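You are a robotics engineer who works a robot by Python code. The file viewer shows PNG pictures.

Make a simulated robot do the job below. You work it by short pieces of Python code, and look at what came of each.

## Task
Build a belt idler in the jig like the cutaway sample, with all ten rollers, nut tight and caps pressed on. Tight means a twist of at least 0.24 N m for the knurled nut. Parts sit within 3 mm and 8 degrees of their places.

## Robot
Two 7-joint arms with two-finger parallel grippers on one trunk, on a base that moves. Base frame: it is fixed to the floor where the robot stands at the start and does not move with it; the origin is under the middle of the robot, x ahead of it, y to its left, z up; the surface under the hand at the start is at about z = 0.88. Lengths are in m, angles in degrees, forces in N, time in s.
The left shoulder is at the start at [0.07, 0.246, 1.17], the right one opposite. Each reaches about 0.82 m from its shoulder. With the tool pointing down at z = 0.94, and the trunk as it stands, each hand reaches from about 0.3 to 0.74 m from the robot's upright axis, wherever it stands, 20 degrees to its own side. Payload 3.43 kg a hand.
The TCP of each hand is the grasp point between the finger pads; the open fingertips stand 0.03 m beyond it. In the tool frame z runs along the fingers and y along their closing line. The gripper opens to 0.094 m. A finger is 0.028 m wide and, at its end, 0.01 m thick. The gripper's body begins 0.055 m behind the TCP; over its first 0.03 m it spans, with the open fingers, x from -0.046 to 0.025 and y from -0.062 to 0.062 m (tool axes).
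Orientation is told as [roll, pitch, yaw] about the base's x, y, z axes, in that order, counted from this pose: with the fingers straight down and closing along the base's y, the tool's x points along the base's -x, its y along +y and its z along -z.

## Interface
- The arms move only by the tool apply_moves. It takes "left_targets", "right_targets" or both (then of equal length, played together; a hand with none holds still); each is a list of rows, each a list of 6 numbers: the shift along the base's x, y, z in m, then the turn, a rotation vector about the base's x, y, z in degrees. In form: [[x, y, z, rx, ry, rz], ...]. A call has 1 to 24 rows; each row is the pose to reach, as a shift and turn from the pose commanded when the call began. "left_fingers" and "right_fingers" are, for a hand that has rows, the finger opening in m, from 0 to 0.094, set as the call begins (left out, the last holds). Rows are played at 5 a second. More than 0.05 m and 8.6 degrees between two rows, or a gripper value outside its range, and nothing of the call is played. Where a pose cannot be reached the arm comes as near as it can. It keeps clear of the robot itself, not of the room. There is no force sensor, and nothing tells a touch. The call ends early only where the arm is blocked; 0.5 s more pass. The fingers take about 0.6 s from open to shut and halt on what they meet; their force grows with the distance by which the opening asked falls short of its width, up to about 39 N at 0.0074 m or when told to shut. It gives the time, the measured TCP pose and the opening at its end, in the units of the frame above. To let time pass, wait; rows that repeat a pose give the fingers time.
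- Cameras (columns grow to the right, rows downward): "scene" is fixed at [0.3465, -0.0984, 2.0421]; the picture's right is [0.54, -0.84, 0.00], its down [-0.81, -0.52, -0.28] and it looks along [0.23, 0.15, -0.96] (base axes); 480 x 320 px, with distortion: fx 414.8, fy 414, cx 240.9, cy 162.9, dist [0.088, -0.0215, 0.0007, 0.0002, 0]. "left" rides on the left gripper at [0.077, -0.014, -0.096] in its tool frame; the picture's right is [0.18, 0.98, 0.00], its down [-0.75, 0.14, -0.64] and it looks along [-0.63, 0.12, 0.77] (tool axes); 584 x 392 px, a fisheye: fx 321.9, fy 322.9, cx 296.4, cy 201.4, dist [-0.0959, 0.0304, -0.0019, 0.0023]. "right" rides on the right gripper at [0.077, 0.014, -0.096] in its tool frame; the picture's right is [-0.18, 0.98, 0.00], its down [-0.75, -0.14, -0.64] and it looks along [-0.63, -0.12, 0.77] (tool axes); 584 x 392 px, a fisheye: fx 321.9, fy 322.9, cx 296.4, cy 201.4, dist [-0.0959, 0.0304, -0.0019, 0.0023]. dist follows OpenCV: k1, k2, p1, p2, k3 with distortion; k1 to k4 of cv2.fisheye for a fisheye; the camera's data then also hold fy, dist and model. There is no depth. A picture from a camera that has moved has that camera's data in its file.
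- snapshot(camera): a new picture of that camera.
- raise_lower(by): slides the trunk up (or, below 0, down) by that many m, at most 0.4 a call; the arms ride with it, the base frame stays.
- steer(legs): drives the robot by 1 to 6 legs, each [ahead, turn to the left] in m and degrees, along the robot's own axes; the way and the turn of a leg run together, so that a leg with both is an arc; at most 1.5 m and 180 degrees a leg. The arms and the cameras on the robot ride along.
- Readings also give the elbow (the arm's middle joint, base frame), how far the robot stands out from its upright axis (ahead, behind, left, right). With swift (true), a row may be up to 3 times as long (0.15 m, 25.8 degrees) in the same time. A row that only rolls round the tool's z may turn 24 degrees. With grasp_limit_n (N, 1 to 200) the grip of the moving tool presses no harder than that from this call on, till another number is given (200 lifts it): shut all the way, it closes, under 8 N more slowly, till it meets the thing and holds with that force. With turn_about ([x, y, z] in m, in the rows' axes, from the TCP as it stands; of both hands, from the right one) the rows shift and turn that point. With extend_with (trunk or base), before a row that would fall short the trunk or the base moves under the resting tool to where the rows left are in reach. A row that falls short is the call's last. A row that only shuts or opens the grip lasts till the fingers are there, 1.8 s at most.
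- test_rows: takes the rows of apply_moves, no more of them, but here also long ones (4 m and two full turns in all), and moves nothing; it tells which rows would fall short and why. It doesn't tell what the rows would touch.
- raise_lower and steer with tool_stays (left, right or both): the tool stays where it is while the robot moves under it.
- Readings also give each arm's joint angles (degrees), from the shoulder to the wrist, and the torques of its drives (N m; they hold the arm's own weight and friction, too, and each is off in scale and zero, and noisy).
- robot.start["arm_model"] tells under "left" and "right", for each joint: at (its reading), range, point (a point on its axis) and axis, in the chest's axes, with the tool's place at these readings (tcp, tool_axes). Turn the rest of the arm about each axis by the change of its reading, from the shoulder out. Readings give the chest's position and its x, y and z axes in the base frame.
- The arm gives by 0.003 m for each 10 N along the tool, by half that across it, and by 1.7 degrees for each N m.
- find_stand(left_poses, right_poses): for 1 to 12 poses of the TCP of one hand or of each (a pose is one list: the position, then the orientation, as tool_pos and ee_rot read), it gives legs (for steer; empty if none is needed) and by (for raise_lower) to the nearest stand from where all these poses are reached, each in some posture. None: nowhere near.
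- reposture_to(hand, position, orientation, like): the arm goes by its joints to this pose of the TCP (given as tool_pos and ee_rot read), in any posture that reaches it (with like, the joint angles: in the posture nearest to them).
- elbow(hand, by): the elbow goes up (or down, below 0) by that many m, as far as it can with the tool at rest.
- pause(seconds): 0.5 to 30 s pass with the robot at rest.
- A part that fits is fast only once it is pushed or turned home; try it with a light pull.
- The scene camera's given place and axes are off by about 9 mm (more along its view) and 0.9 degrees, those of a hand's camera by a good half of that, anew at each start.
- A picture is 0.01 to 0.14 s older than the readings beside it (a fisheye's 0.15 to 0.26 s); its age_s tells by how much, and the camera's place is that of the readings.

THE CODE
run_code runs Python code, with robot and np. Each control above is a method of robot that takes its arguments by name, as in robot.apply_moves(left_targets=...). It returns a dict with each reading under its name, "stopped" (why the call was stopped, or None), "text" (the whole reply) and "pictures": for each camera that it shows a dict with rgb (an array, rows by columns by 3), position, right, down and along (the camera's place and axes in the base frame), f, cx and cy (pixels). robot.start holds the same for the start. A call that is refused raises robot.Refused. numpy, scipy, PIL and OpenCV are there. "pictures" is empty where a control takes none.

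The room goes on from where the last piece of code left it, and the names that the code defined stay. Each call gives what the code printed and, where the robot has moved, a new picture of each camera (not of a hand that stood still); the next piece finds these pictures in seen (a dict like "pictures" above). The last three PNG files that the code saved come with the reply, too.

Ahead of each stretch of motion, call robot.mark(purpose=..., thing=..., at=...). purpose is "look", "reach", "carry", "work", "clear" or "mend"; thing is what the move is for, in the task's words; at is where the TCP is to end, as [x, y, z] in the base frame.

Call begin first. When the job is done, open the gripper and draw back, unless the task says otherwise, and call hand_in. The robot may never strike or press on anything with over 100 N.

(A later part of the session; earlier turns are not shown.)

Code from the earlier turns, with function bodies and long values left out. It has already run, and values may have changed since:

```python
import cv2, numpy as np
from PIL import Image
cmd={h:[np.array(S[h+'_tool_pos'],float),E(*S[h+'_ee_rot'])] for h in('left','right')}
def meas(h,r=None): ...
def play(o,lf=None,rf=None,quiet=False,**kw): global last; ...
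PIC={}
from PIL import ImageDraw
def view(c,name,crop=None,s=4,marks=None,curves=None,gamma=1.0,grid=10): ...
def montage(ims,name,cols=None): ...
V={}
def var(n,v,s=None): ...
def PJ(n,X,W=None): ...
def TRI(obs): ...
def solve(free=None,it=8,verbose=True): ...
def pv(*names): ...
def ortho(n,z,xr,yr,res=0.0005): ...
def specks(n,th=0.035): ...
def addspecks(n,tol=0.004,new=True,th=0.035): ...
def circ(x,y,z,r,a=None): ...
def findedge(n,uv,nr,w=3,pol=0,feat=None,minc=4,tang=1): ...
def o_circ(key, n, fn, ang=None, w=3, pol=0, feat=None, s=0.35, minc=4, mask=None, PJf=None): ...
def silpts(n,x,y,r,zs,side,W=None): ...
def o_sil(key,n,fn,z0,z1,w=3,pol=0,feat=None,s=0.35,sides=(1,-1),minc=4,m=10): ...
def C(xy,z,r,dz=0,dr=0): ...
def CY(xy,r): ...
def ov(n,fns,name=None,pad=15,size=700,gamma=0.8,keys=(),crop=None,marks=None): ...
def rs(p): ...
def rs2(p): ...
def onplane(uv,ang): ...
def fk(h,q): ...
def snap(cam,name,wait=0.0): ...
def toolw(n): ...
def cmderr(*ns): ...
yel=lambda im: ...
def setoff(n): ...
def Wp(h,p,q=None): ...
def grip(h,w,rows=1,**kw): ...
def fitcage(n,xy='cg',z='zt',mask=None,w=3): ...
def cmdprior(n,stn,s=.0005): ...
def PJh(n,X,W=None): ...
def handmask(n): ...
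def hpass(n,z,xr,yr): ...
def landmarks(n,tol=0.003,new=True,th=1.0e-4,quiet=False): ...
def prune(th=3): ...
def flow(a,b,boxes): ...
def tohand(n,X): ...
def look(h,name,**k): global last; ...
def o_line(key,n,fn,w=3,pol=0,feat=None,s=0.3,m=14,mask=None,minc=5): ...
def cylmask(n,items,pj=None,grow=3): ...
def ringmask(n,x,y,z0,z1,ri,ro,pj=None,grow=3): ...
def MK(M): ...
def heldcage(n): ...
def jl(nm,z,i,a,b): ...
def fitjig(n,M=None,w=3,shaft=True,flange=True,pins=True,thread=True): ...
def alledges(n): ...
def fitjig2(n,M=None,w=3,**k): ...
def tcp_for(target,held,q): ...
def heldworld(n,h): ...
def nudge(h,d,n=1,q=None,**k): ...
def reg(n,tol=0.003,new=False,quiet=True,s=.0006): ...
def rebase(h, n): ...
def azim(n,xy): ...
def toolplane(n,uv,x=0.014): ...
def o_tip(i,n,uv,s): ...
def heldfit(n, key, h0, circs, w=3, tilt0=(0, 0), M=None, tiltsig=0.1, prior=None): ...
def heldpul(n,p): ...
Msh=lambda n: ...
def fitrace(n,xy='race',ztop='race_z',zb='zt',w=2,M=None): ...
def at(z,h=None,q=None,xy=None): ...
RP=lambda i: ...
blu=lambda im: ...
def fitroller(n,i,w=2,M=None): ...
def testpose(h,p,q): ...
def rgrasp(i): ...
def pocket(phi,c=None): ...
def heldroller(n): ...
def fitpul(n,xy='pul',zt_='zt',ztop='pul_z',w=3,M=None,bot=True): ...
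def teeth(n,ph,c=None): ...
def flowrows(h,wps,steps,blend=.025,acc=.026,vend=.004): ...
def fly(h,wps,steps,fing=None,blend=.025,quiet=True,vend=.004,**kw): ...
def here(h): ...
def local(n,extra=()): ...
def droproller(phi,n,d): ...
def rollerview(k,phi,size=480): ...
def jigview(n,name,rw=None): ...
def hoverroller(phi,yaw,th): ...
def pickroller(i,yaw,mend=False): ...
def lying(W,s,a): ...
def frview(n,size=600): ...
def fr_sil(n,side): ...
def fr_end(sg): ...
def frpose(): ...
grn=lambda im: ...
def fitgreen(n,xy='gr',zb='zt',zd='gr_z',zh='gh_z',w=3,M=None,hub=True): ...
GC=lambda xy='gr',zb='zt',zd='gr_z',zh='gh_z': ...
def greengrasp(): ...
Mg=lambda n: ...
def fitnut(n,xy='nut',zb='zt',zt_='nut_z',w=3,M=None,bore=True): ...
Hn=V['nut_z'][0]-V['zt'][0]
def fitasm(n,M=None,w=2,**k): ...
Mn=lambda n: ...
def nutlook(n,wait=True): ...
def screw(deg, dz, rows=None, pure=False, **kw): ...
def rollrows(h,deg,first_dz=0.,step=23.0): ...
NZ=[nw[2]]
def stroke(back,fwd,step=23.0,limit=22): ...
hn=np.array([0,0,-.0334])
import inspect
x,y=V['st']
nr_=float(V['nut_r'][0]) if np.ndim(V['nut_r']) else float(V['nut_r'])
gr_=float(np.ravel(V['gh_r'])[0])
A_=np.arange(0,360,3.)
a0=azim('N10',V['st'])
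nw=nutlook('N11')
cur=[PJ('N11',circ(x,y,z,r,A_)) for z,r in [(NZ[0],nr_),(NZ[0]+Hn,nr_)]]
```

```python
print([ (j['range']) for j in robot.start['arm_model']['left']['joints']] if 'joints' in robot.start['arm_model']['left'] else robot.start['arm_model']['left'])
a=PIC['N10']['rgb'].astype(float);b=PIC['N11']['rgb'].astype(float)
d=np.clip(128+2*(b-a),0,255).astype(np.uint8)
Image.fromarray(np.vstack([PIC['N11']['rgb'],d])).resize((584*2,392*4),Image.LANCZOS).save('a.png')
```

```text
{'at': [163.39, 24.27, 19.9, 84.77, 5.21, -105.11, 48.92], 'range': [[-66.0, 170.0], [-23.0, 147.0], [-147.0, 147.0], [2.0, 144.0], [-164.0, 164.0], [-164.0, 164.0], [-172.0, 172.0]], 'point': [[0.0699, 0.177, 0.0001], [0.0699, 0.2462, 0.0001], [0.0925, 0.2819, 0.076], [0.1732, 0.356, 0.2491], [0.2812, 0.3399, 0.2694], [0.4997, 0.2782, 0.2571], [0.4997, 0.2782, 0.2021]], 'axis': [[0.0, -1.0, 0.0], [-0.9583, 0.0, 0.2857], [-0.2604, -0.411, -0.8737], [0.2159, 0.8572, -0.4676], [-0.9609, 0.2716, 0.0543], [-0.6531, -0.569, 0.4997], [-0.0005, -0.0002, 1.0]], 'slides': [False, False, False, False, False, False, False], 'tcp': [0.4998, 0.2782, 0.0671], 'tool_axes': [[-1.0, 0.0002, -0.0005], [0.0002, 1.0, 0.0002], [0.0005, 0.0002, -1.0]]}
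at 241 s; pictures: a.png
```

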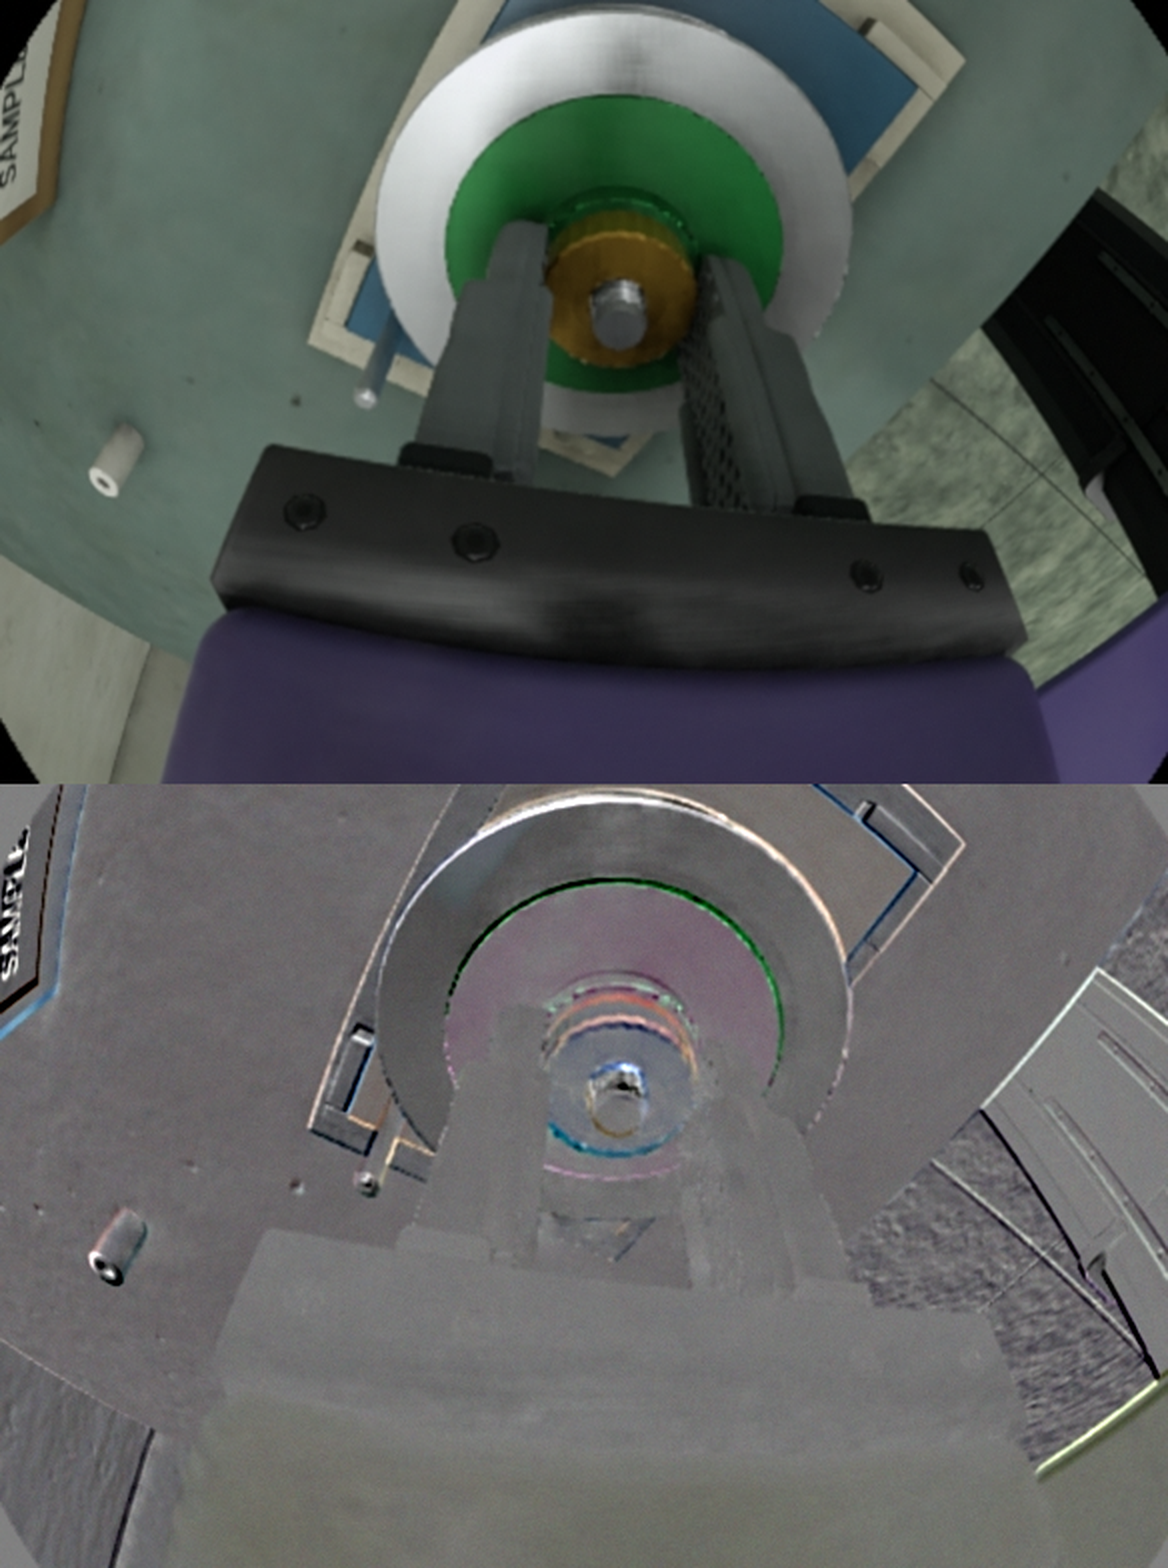

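```python
def tq(r):
    e=np.degrees((meas('left')[1]*cmd['left'][1].inv()).as_rotvec())
    print('yaw cmd %.1f'%cmd['left'][1].as_euler('xyz',degrees=True)[2],'err',e.round(2),'T',r['left_joint torques'],'j7',r['left_joint angles'][6],'gap',r['left_finger_gap'],r['stopped'])
    return e[2]
for k in range(3):
    r=play({'left':rollrows('left',-8,0,4)},lf=0.0,quiet=True,grasp_limit_n=36)
    e=tq(r)
    if e>0.6 or r['stopped']: break
snap('left','N12');reg('N12')
view(PIC['N12'],'a.png',(240,70,380,210),7,gamma=.7)
```

```text
yaw cmd 102.0 err [-0.   0.   1.1] T [13.87, -2.04, 7.77, 1.53, 0.86, 0.32, -0.21] j7 -144.2 gap 0.0347 None
at 242 s; pictures: scene, left, a.png
```

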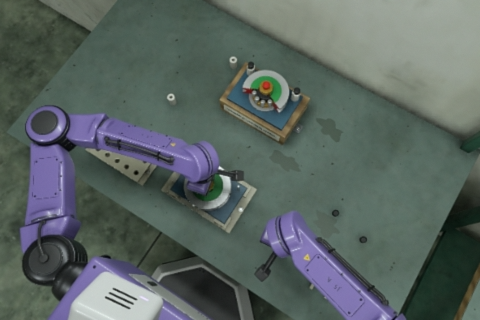

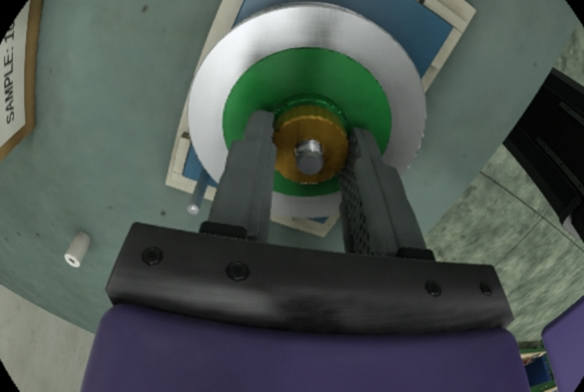

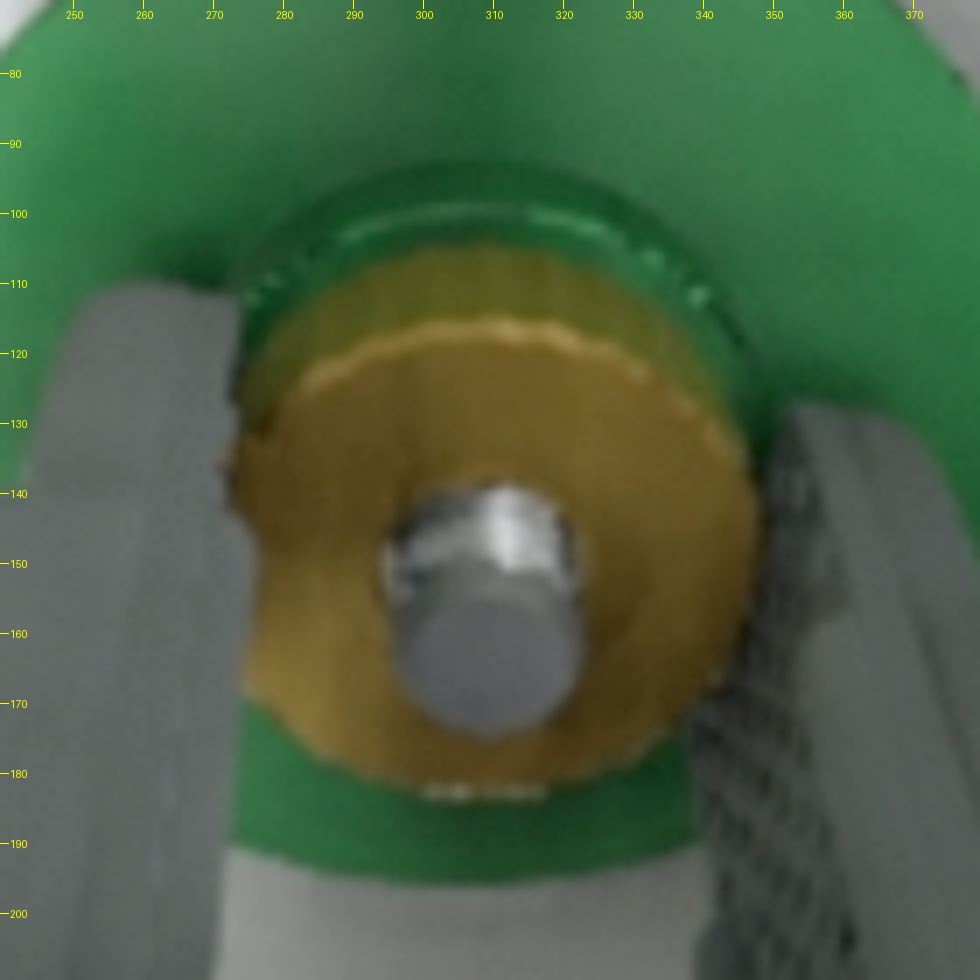

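```python
print(robot.start['left_joint torques'])
r=play({'left':rollrows('left',-8,0,4)},quiet=True)
e=tq(r)
snap('left','N13');reg('N13')
view(PIC['N13'],'a.png',(240,70,380,210),7,gamma=.7)
```

```text
[14.12, -3.34, 3.34, -5.99, 0.28, 0.14, 0.22]
yaw cmd 94.0 err [-0.   0.   0.9] T [14.28, -1.73, 8.05, 1.31, 0.75, 0.25, -0.29] j7 -151.8 gap 0.0347 None
at 243 s; pictures: scene, left, a.png
```

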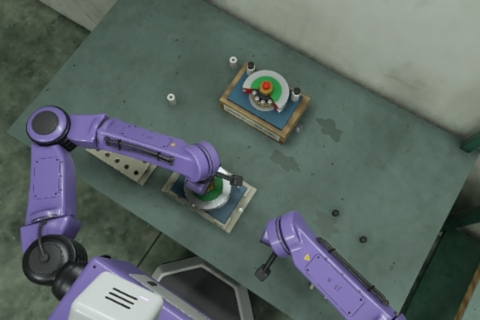

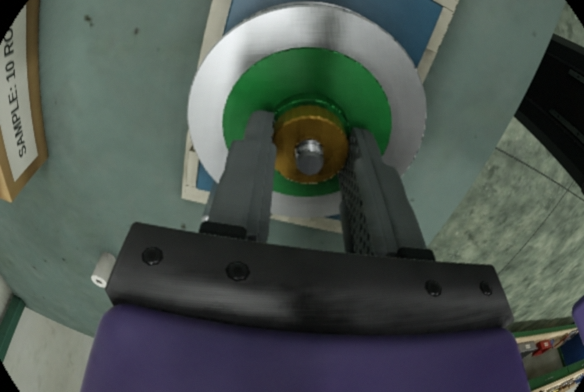

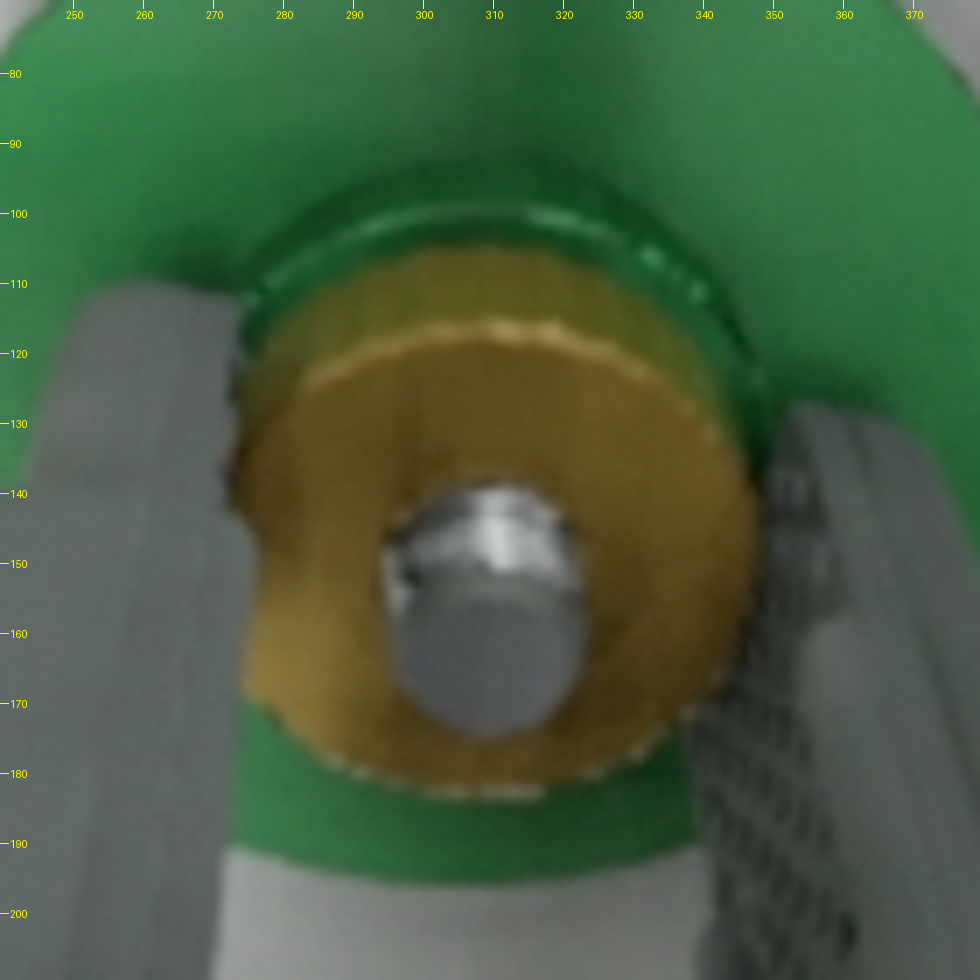

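```python
r=play({'left':rollrows('left',-10,0,3.5)},quiet=True)
e=tq(r)
snap('left','N14');reg('N14')
view(PIC['N14'],'a.png',(240,70,380,210),7,gamma=.7)
```

```text
yaw cmd 84.0 err [ 0.19 -0.12  0.5 ] T [13.54, -1.54, 7.04, 1.89, 0.76, 0.25, -0.11] j7 -161.3 gap 0.0347 None
at 244 s; pictures: scene, left, a.png
```

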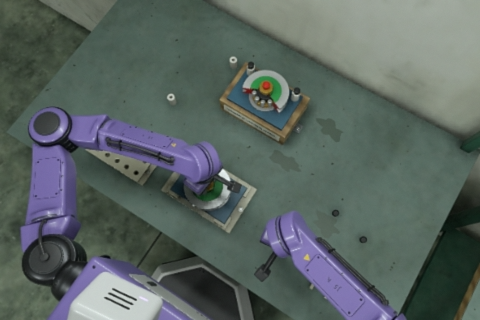

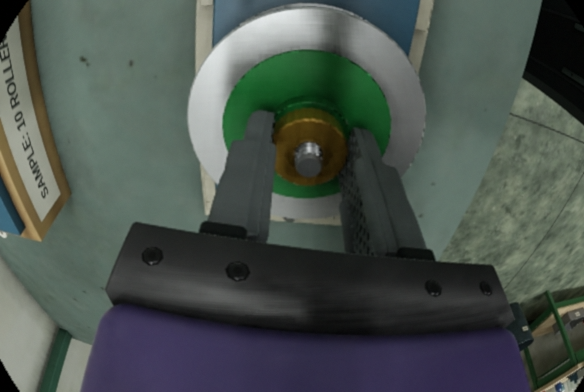

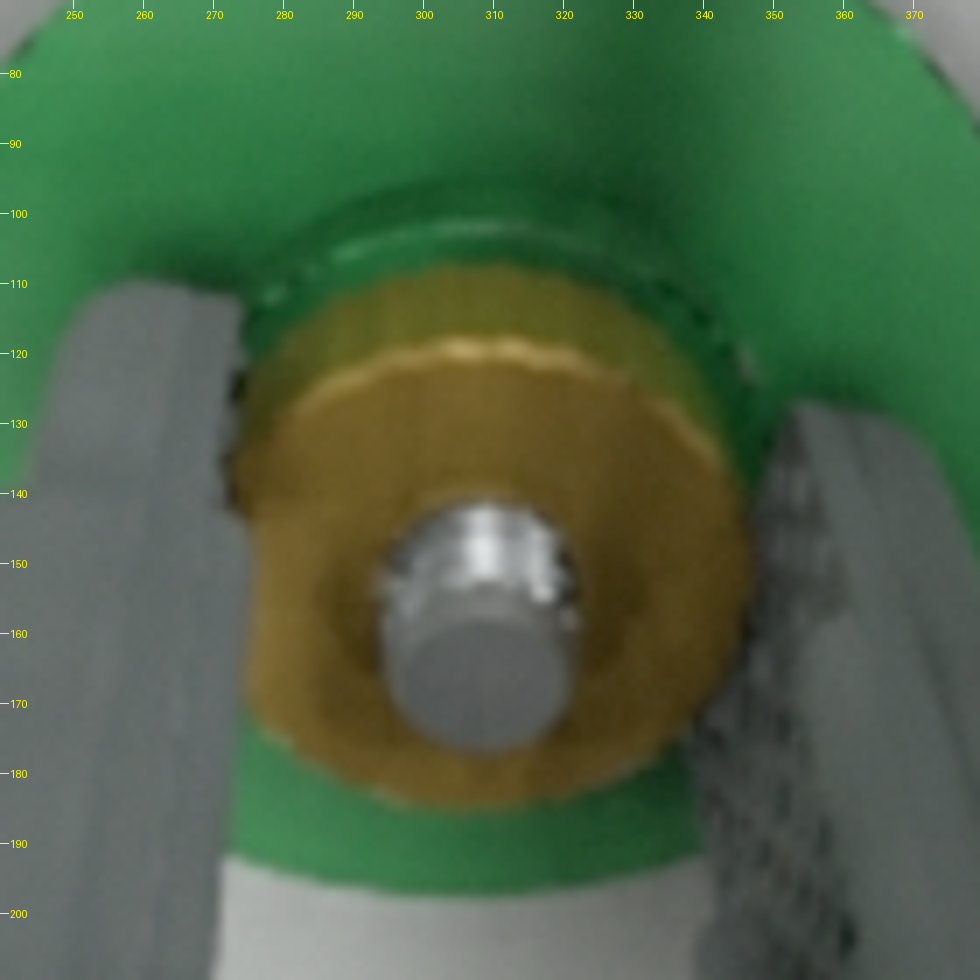

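```python
print(PIC['N14'].keys())
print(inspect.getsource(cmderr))
for n in ['N12','N13','N14']:
    for w in(3,2): fitasm(n,Mn(n),w);local(n)
import io,contextlib
for n in PIC:
    if PIC[n]['cam']=='left':
        try:
            cmderr(n)
        except Exception as ex: pass
```

```text
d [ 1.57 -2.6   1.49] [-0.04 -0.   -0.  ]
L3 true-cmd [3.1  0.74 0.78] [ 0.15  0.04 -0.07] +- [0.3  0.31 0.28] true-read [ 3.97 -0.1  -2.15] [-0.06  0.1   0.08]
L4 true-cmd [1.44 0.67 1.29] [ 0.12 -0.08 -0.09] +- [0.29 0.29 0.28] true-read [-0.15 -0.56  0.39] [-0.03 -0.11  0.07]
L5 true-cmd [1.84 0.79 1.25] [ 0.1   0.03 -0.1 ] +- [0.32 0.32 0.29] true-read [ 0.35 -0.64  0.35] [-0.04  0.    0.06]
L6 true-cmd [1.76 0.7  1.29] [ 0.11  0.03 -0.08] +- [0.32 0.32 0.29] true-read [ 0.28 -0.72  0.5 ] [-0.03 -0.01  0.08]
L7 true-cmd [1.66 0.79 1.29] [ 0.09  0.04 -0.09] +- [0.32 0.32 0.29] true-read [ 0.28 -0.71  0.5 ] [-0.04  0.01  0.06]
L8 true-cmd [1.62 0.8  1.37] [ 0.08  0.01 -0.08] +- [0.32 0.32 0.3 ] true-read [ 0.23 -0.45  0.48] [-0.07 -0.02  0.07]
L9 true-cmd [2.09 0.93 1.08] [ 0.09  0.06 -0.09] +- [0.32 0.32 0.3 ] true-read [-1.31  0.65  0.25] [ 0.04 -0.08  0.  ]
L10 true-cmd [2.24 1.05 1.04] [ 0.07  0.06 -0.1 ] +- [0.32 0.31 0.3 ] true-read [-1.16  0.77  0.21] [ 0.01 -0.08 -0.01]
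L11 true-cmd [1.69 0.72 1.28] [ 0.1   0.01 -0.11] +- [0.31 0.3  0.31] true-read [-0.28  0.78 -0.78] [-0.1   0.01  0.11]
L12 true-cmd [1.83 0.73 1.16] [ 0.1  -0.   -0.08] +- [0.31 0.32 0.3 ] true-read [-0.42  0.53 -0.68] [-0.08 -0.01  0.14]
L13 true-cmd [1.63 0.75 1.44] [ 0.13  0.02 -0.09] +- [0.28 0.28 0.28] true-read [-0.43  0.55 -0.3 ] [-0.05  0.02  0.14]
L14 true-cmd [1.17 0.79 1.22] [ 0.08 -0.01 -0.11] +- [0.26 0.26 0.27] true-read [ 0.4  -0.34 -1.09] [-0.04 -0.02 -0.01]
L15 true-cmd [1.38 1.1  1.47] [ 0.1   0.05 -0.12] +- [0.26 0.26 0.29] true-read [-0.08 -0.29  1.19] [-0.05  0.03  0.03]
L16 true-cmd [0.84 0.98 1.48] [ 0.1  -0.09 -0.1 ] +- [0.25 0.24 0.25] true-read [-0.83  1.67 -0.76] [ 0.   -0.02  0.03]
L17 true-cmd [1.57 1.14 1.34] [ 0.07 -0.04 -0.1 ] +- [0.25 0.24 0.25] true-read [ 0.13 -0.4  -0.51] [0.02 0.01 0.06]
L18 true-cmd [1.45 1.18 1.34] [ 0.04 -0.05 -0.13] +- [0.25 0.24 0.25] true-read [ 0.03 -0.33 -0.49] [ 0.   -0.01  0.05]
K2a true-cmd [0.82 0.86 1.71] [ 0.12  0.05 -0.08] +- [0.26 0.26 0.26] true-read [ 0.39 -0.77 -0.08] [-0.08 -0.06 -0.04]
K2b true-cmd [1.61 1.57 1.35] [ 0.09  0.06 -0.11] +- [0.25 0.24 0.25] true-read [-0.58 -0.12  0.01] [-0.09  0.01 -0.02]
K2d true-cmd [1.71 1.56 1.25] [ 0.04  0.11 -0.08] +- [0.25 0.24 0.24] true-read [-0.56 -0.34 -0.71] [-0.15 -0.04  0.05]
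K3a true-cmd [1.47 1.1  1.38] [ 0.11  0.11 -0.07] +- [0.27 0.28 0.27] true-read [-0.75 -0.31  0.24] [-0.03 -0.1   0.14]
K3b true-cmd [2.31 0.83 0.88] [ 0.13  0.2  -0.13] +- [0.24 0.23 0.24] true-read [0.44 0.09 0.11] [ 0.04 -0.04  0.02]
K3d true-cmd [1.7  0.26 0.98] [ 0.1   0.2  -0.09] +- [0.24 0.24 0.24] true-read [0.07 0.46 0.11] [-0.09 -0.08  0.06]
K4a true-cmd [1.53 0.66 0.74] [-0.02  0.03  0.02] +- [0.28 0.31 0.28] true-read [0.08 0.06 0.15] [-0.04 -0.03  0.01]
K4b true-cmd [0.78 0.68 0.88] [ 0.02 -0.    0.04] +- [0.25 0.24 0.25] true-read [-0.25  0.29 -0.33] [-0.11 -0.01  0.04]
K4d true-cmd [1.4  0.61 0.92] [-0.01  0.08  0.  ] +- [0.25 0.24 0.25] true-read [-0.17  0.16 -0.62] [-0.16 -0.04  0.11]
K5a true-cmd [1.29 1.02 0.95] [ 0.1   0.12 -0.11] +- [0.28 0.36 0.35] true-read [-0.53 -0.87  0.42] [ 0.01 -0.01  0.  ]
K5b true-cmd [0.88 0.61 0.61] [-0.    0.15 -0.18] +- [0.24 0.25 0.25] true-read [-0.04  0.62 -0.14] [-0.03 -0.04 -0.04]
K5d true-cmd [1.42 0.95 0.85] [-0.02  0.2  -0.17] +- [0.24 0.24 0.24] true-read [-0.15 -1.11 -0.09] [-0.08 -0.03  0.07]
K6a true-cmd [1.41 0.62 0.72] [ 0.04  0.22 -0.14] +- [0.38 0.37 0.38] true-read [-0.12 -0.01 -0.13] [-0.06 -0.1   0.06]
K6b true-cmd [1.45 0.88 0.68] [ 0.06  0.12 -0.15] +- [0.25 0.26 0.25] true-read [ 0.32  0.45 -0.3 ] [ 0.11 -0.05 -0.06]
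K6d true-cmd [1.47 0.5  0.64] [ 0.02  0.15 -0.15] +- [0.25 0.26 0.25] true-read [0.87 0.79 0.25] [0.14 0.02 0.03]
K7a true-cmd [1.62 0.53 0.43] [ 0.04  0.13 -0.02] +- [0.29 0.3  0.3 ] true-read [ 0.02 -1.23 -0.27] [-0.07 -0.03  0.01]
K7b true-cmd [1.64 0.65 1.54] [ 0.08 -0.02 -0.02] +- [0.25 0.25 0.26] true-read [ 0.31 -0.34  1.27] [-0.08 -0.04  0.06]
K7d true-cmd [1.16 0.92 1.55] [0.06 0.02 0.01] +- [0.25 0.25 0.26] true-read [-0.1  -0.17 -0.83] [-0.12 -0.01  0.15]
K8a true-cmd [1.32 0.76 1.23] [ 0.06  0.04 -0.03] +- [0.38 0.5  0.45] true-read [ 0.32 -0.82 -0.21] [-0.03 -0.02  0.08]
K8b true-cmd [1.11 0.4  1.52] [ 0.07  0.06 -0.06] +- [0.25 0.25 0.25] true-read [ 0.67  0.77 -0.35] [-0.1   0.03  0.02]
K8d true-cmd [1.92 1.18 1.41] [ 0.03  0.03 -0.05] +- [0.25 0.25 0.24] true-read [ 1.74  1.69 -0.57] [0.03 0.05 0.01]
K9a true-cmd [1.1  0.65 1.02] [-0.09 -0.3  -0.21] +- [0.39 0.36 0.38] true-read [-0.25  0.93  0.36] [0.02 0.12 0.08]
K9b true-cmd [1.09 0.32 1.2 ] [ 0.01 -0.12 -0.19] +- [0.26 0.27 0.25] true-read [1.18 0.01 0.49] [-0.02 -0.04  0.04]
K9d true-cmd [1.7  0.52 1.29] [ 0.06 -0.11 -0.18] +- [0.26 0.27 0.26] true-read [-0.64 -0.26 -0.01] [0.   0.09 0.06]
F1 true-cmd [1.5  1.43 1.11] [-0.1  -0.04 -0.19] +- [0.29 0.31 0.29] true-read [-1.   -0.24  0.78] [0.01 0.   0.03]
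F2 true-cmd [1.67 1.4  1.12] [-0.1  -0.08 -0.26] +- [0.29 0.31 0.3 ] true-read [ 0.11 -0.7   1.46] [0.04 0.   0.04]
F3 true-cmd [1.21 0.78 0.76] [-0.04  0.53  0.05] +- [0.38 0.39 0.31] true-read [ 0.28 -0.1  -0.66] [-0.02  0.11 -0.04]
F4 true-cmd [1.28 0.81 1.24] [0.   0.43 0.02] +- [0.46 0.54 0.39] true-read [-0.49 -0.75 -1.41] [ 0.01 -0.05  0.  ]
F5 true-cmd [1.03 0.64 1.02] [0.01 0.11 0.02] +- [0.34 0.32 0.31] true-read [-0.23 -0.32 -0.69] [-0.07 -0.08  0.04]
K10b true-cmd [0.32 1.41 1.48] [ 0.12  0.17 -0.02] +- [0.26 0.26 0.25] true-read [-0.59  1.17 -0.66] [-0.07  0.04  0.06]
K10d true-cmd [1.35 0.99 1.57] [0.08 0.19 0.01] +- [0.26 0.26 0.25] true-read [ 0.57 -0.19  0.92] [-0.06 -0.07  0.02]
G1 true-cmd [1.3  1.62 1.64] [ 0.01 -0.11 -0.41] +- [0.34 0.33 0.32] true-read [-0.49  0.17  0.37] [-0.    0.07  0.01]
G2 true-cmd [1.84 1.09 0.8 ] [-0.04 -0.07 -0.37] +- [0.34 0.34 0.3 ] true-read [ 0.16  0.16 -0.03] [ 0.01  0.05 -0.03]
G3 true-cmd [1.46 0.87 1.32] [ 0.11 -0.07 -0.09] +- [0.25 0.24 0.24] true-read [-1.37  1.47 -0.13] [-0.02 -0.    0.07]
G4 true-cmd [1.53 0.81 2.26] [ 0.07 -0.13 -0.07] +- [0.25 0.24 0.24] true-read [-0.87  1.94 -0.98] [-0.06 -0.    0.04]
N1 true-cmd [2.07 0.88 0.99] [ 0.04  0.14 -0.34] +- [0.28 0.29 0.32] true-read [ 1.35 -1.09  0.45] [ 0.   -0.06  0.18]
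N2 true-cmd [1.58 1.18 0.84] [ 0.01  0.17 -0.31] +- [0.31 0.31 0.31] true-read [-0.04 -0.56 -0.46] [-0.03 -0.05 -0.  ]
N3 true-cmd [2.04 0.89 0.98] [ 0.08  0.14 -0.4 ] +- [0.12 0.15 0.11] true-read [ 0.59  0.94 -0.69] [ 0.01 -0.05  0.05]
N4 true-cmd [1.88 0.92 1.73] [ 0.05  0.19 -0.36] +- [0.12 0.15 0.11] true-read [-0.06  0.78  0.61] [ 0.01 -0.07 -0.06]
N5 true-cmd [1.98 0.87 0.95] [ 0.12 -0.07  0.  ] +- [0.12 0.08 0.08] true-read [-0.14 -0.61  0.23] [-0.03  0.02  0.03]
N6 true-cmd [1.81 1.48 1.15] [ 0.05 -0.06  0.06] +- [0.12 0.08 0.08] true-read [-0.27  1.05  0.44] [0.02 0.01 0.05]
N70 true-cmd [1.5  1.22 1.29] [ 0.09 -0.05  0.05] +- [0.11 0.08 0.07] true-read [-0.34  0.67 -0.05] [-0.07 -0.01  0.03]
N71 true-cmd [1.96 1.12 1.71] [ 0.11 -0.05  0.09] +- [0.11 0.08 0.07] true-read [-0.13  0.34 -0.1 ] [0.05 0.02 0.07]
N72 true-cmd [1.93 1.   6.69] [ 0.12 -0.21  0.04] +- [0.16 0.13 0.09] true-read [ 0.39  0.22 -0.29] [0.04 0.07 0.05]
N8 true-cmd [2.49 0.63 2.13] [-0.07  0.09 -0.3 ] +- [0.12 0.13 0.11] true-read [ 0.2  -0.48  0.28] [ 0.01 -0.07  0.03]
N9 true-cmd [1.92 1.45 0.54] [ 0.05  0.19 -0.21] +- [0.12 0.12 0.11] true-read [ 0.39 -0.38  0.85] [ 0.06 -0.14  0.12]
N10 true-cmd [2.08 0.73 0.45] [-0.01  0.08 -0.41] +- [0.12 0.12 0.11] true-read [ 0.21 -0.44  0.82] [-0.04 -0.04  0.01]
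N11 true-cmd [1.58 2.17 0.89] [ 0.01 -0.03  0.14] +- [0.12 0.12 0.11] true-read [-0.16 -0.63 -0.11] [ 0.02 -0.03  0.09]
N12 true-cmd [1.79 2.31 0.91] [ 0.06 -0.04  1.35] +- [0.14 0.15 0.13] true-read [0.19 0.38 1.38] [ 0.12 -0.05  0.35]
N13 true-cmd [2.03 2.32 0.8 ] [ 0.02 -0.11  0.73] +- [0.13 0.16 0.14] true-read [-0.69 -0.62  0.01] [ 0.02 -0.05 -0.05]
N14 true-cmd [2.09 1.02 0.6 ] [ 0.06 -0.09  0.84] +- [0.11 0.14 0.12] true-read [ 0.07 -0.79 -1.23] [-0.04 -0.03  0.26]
at 244 s; pictures: none, as the robot has not moved
```

```python
for tgt in [(0.678,0.365,.91),(0.879,0.275,.91)]:
    out=[]
    for n in PIC:
        try:
            uv=PJ(n,np.array([tgt]))[0]
        except Exception as ex: continue
        p=PIC[n];H_,W__=p['rgb'].shape[:2]
        if 8<uv[0]<W__-8 and 8<uv[1]<H_-8 and (p['cam']=='scene' or not handmask(n)[int(uv[1]),int(uv[0])]):
            out.append((n,uv.round().astype(int).tolist()))
    print(tgt,out)
```

```text
(0.678, 0.365, 0.91) [('scene0', [171, 98]), ('right0', [547, 205]), ('left0', [332, 153]), ('L1', [560, 68]), ('scene1', [171, 98]), ('R17', [541, 230]), ('R18', [555, 253]), ('R19', [555, 253]), ('scene2', [171, 98]), ('K7b', [564, 202]), ('K7c', [572, 214]), ('K7d', [573, 215]), ('F3', [35, 128]), ('F4', [33, 134]), ('F5', [60, 80]), ('K10a', [47, 90]), ('scene3', [171, 98]), ('N5', [539, 222]), ('N6', [540, 224]), ('N70', [542, 227]), ('N71', [543, 229]), ('N72', [543, 229]), ('N8', [58, 235]), ('N9', [57, 235]), ('N10', [57, 238]), ('N11', [55, 236])]
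(0.879, 0.275, 0.91) [('scene0', [232, 61]), ('left0', [261, 233]), ('scene1', [232, 61]), ('scene2', [232, 61]), ('K5a', [21, 295]), ('K10b', [35, 255]), ('K10c', [29, 267]), ('K10d', [30, 267]), ('scene3', [232, 61]), ('N1', [38, 247]), ('N2', [27, 266]), ('N4', [68, 275])]
at 244 s; pictures: none, as the robot has not moved
```

```python
def cropsat(names,X,rad=28,sc=6,file='a.png',cols=4,curves=None,gamma=.9):
    ims=[]
    for n in names:
        u,v=PJ(n,np.array([X]))[0]
        cv_=[PJ(n,circ(*(f(V) if callable(f) else f))) for f in curves] if curves else None
        im=view(PIC[n],None,(u-rad,v-rad,u+rad,v+rad),sc,gamma=gamma,**({'curves':cv_} if cv_ else {}))
        ImageDraw.Draw(im).text((40,20),n,fill=(255,0,255));ims.append(im)
    montage(ims,file,cols)
cropsat(['left0','L1','K7c','F3','F5','K10a','N6','N10'],(0.678,0.365,.90))
cropsat(['left0','K10b','K10d','N1','N2','N4'],(0.879,0.275,.90),rad=30,file='b.png',cols=3)
view(PIC['left0'],'c.png',None,2)
```

```text
at 244 s; pictures: a.png, b.png, c.png
```

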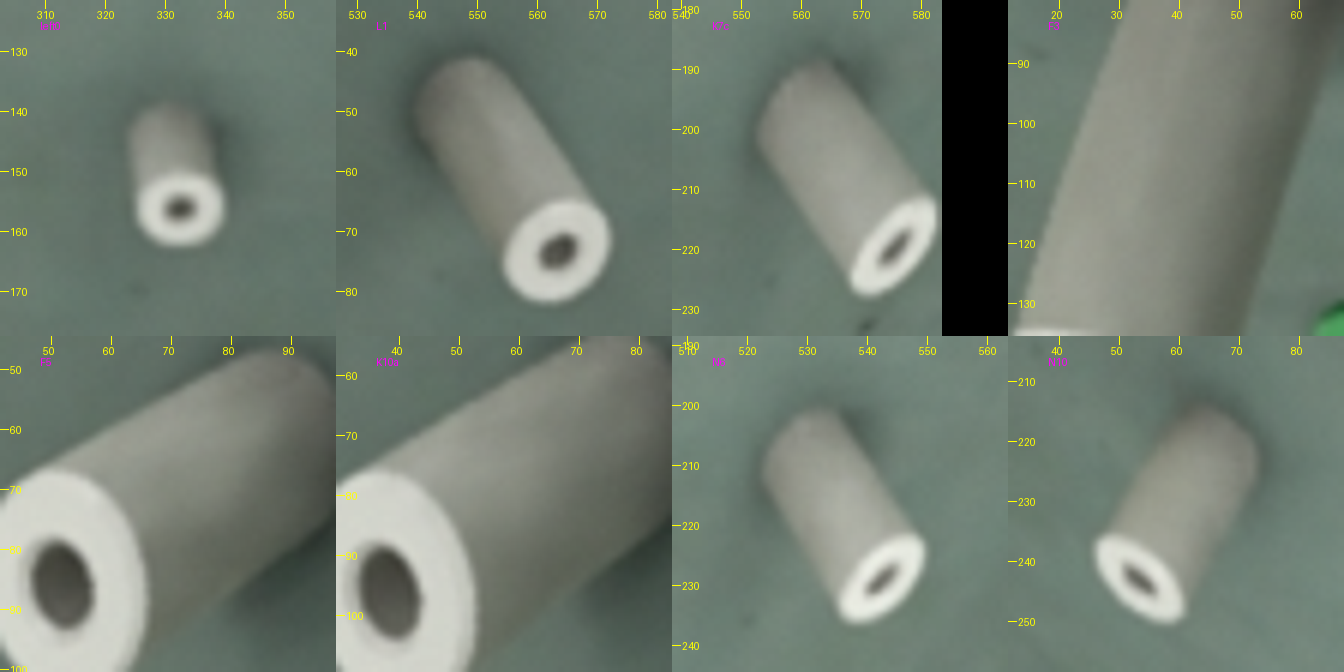

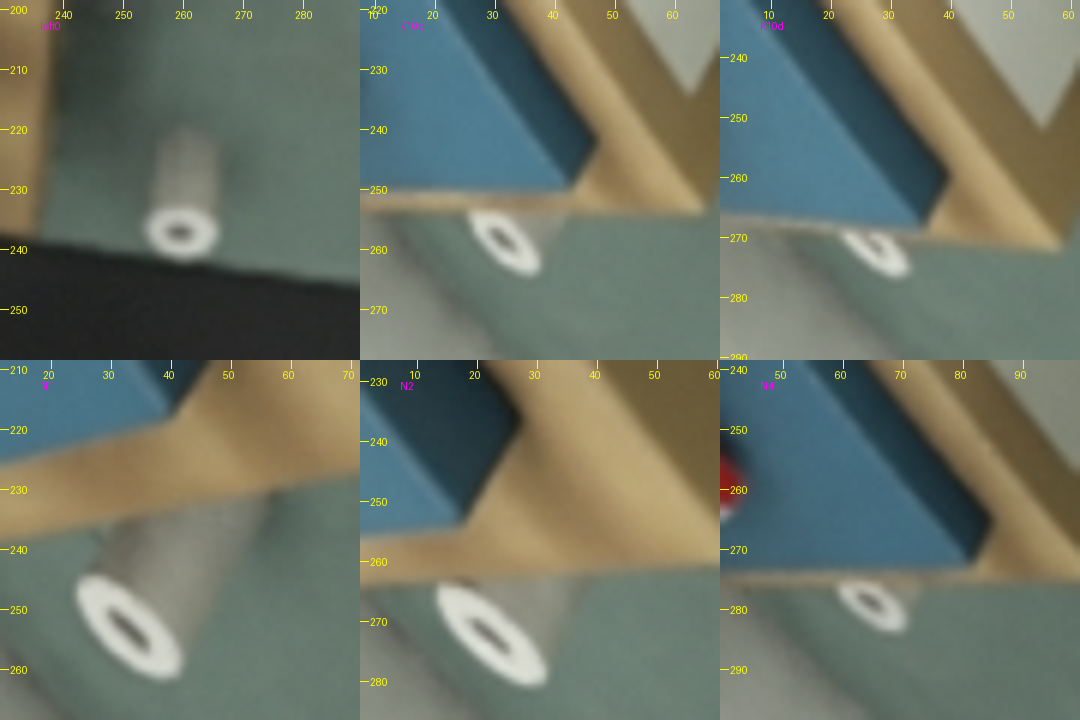

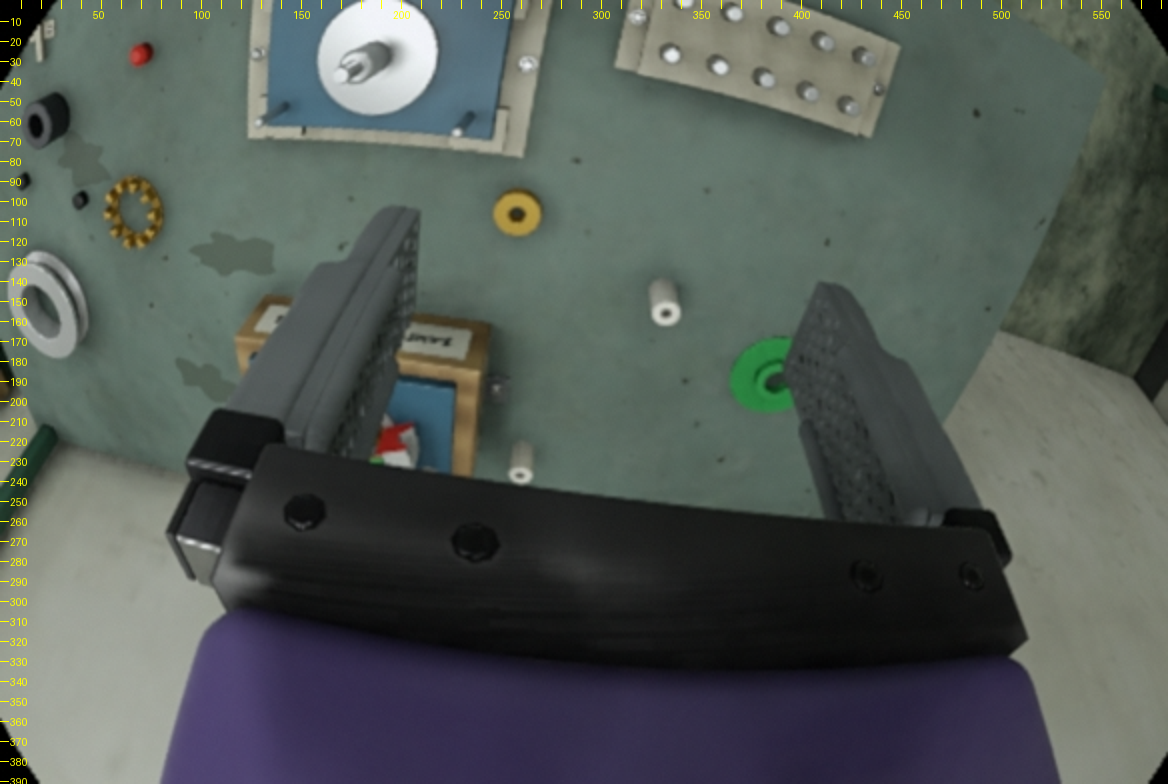

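```python
print([n for n in ['left0','L1','K7c','K7b','F3','F4','F5','K10a','N6','N10','N1','N2','N4','K10b'] if n in V or ('v_'+n) in V or ('d_'+n) in V])
print(TRI([('L1',563.5,73.2),('K7c',575.6,219.6),('F5',52,85.8),('K10a',38.5,96.2),('N6',542.3,238.8),('N10',53.6,243.4)]))
print(TRI([('left0',259.3,237.2),('K10b',31.6,258.5),('N1',33,253),('N2',22.5,272.5),('N4',65,279)]))
```

```text
['left0', 'L1', 'K7b', 'F3', 'F4', 'F5', 'N6', 'N10', 'N1', 'N2', 'N4', 'K10b']
(array([0.6787, 0.3637, 0.9201]), array([1.5241, 1.78  , 2.3346, 2.4263, 9.031 , 1.4406]))
(array([0.8803, 0.274 , 0.9183]), array([0.9307, 0.2749, 0.1713, 0.6173, 0.4356]))
at 244 s; pictures: none, as the robot has not moved
```

```python
var('s1',[.6785,.364]);var('s2',[.8803,.274]);var('sl_z',.9185);var('sl_r',.0105);var('sl_b',.0042)
def fitsleeve(n,xy,z='sl_z',w=3,M=None,sil=True,z0=.886,z1=.914):
    M=handmask(n) if M is None else M|handmask(n);mk=MK(M)
    o_circ(xy+'_t',n,C(xy,z,'sl_r',dz=-.0002),np.arange(0,360,12),w=w,pol=-1,mask=mk,s=.4)
    o_circ(xy+'_b',n,C(xy,z,'sl_b'),np.arange(0,360,20),w=min(w,2),pol=1,mask=mk,s=.5)
    if sil: o_sil(xy+'_s',n,CY(xy,'sl_r'),z0,z1,w=min(w,2),s=.6)
for w in(4,2,2):
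    for n in ['left0','L1','K7b','F3','F4','F5','N6','N10']: fitsleeve(n,'s1',w=w)
    for n in ['left0','N1','N2']: fitsleeve(n,'s2',w=w,sil=False)
    solve(['s1','s2','sl_z','sl_r','sl_b']+['v_'+n for n in ['left0','L1','K7b','F3','F4','F5','N1','N2']])
pv(['s1','s2','sl_z','sl_r','sl_b'])
cropsat(['L1','F3','F4','F5','N6','N10'],(0.678,0.365,.91),rad=40,sc=5,cols=3,curves=[C('s1','sl_z','sl_r'),C('s1','sl_z','sl_b'),C('s1','zt','sl_r')])
view(PIC['N1'],'b.png',(0,0,300,392),3)
view(PIC['N4'],'c.png',(0,0,300,392),3)
```

```text
cost 426.2 N 55 bad [(('lm137', 'K7b'), 2.3), (('sp92', 'F3'), 2.5), (('lm147', 'N1'), 2.7), (('s1_t', 'F3'), 1.8), (('s1_s+1', 'F5'), 1.9)]
cost 428.4 N 55 bad [(('lm137', 'K7b'), 2.3), (('sp92', 'F3'), 2.5), (('lm147', 'N1'), 2.6)]
cost 428.9 N 55 bad [(('lm137', 'K7b'), 2.3), (('sp92', 'F3'), 2.5), (('lm147', 'N1'), 2.6)]
Traceback (most recent call last):
  File "code98", line 11, in <module>
    pv(['s1','s2','sl_z','sl_r','sl_b'])
    ~~^^^^^^^^^^^^^^^^^^^^^^^^^^^^^^^^^^
  File "code7", line 122, in pv
    if u.startswith(('he_','v_')): print(u,(V[u][:3]*1000).round(2),np.degrees(V[u][3:]).round(2),'+-',(COV.get(u,np.zeros(6))[:3]*1000).round(2),np.degrees(COV.get(u,np.zeros(6))[3:]).round(2))
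       ^^^^^^^^^^^^
AttributeError: 'list' object has no attribute 'startswith'
at 244 s; pictures: none, as the robot has not moved
```

```python
pv('s1','s2','sl_z','sl_r','sl_b','pinL','pinR','pin_z','pin_r','pl_z','pj_z','pj')
cropsat(['L1','F3','F4','F5','N6','N10'],(0.678,0.365,.91),rad=40,sc=5,cols=3,curves=[C('s1','sl_z','sl_r'),C('s1','sl_z','sl_b'),C('s1','zt','sl_r')])
view(PIC['N1'],'b.png',(0,0,300,392),3)
view(PIC['N4'],'c.png',(0,0,300,392),3)
```

```text
s1 [678.54 365.1 ] +- [0.1  0.08]
s2 [881.44 274.68] +- [0.56 0.24]
sl_z [917.97] +- [0.08]
sl_r [11.] +- [0.04]
sl_b [4.06] +- [0.06]
pinL [550.89 194.22] +- [0.26 0.24]
pinR [551.11  46.61] +- [0.27 0.24]
pin_z [939.] +- [0.73]
pin_r [3.78] +- [0.03]
pl_z [896.44] +- [0.32]
pj_z [935.97] +- [0.31]
pj [508.35 120.57] +- [0.25 0.23]
at 244 s; pictures: a.png, b.png, c.png
```

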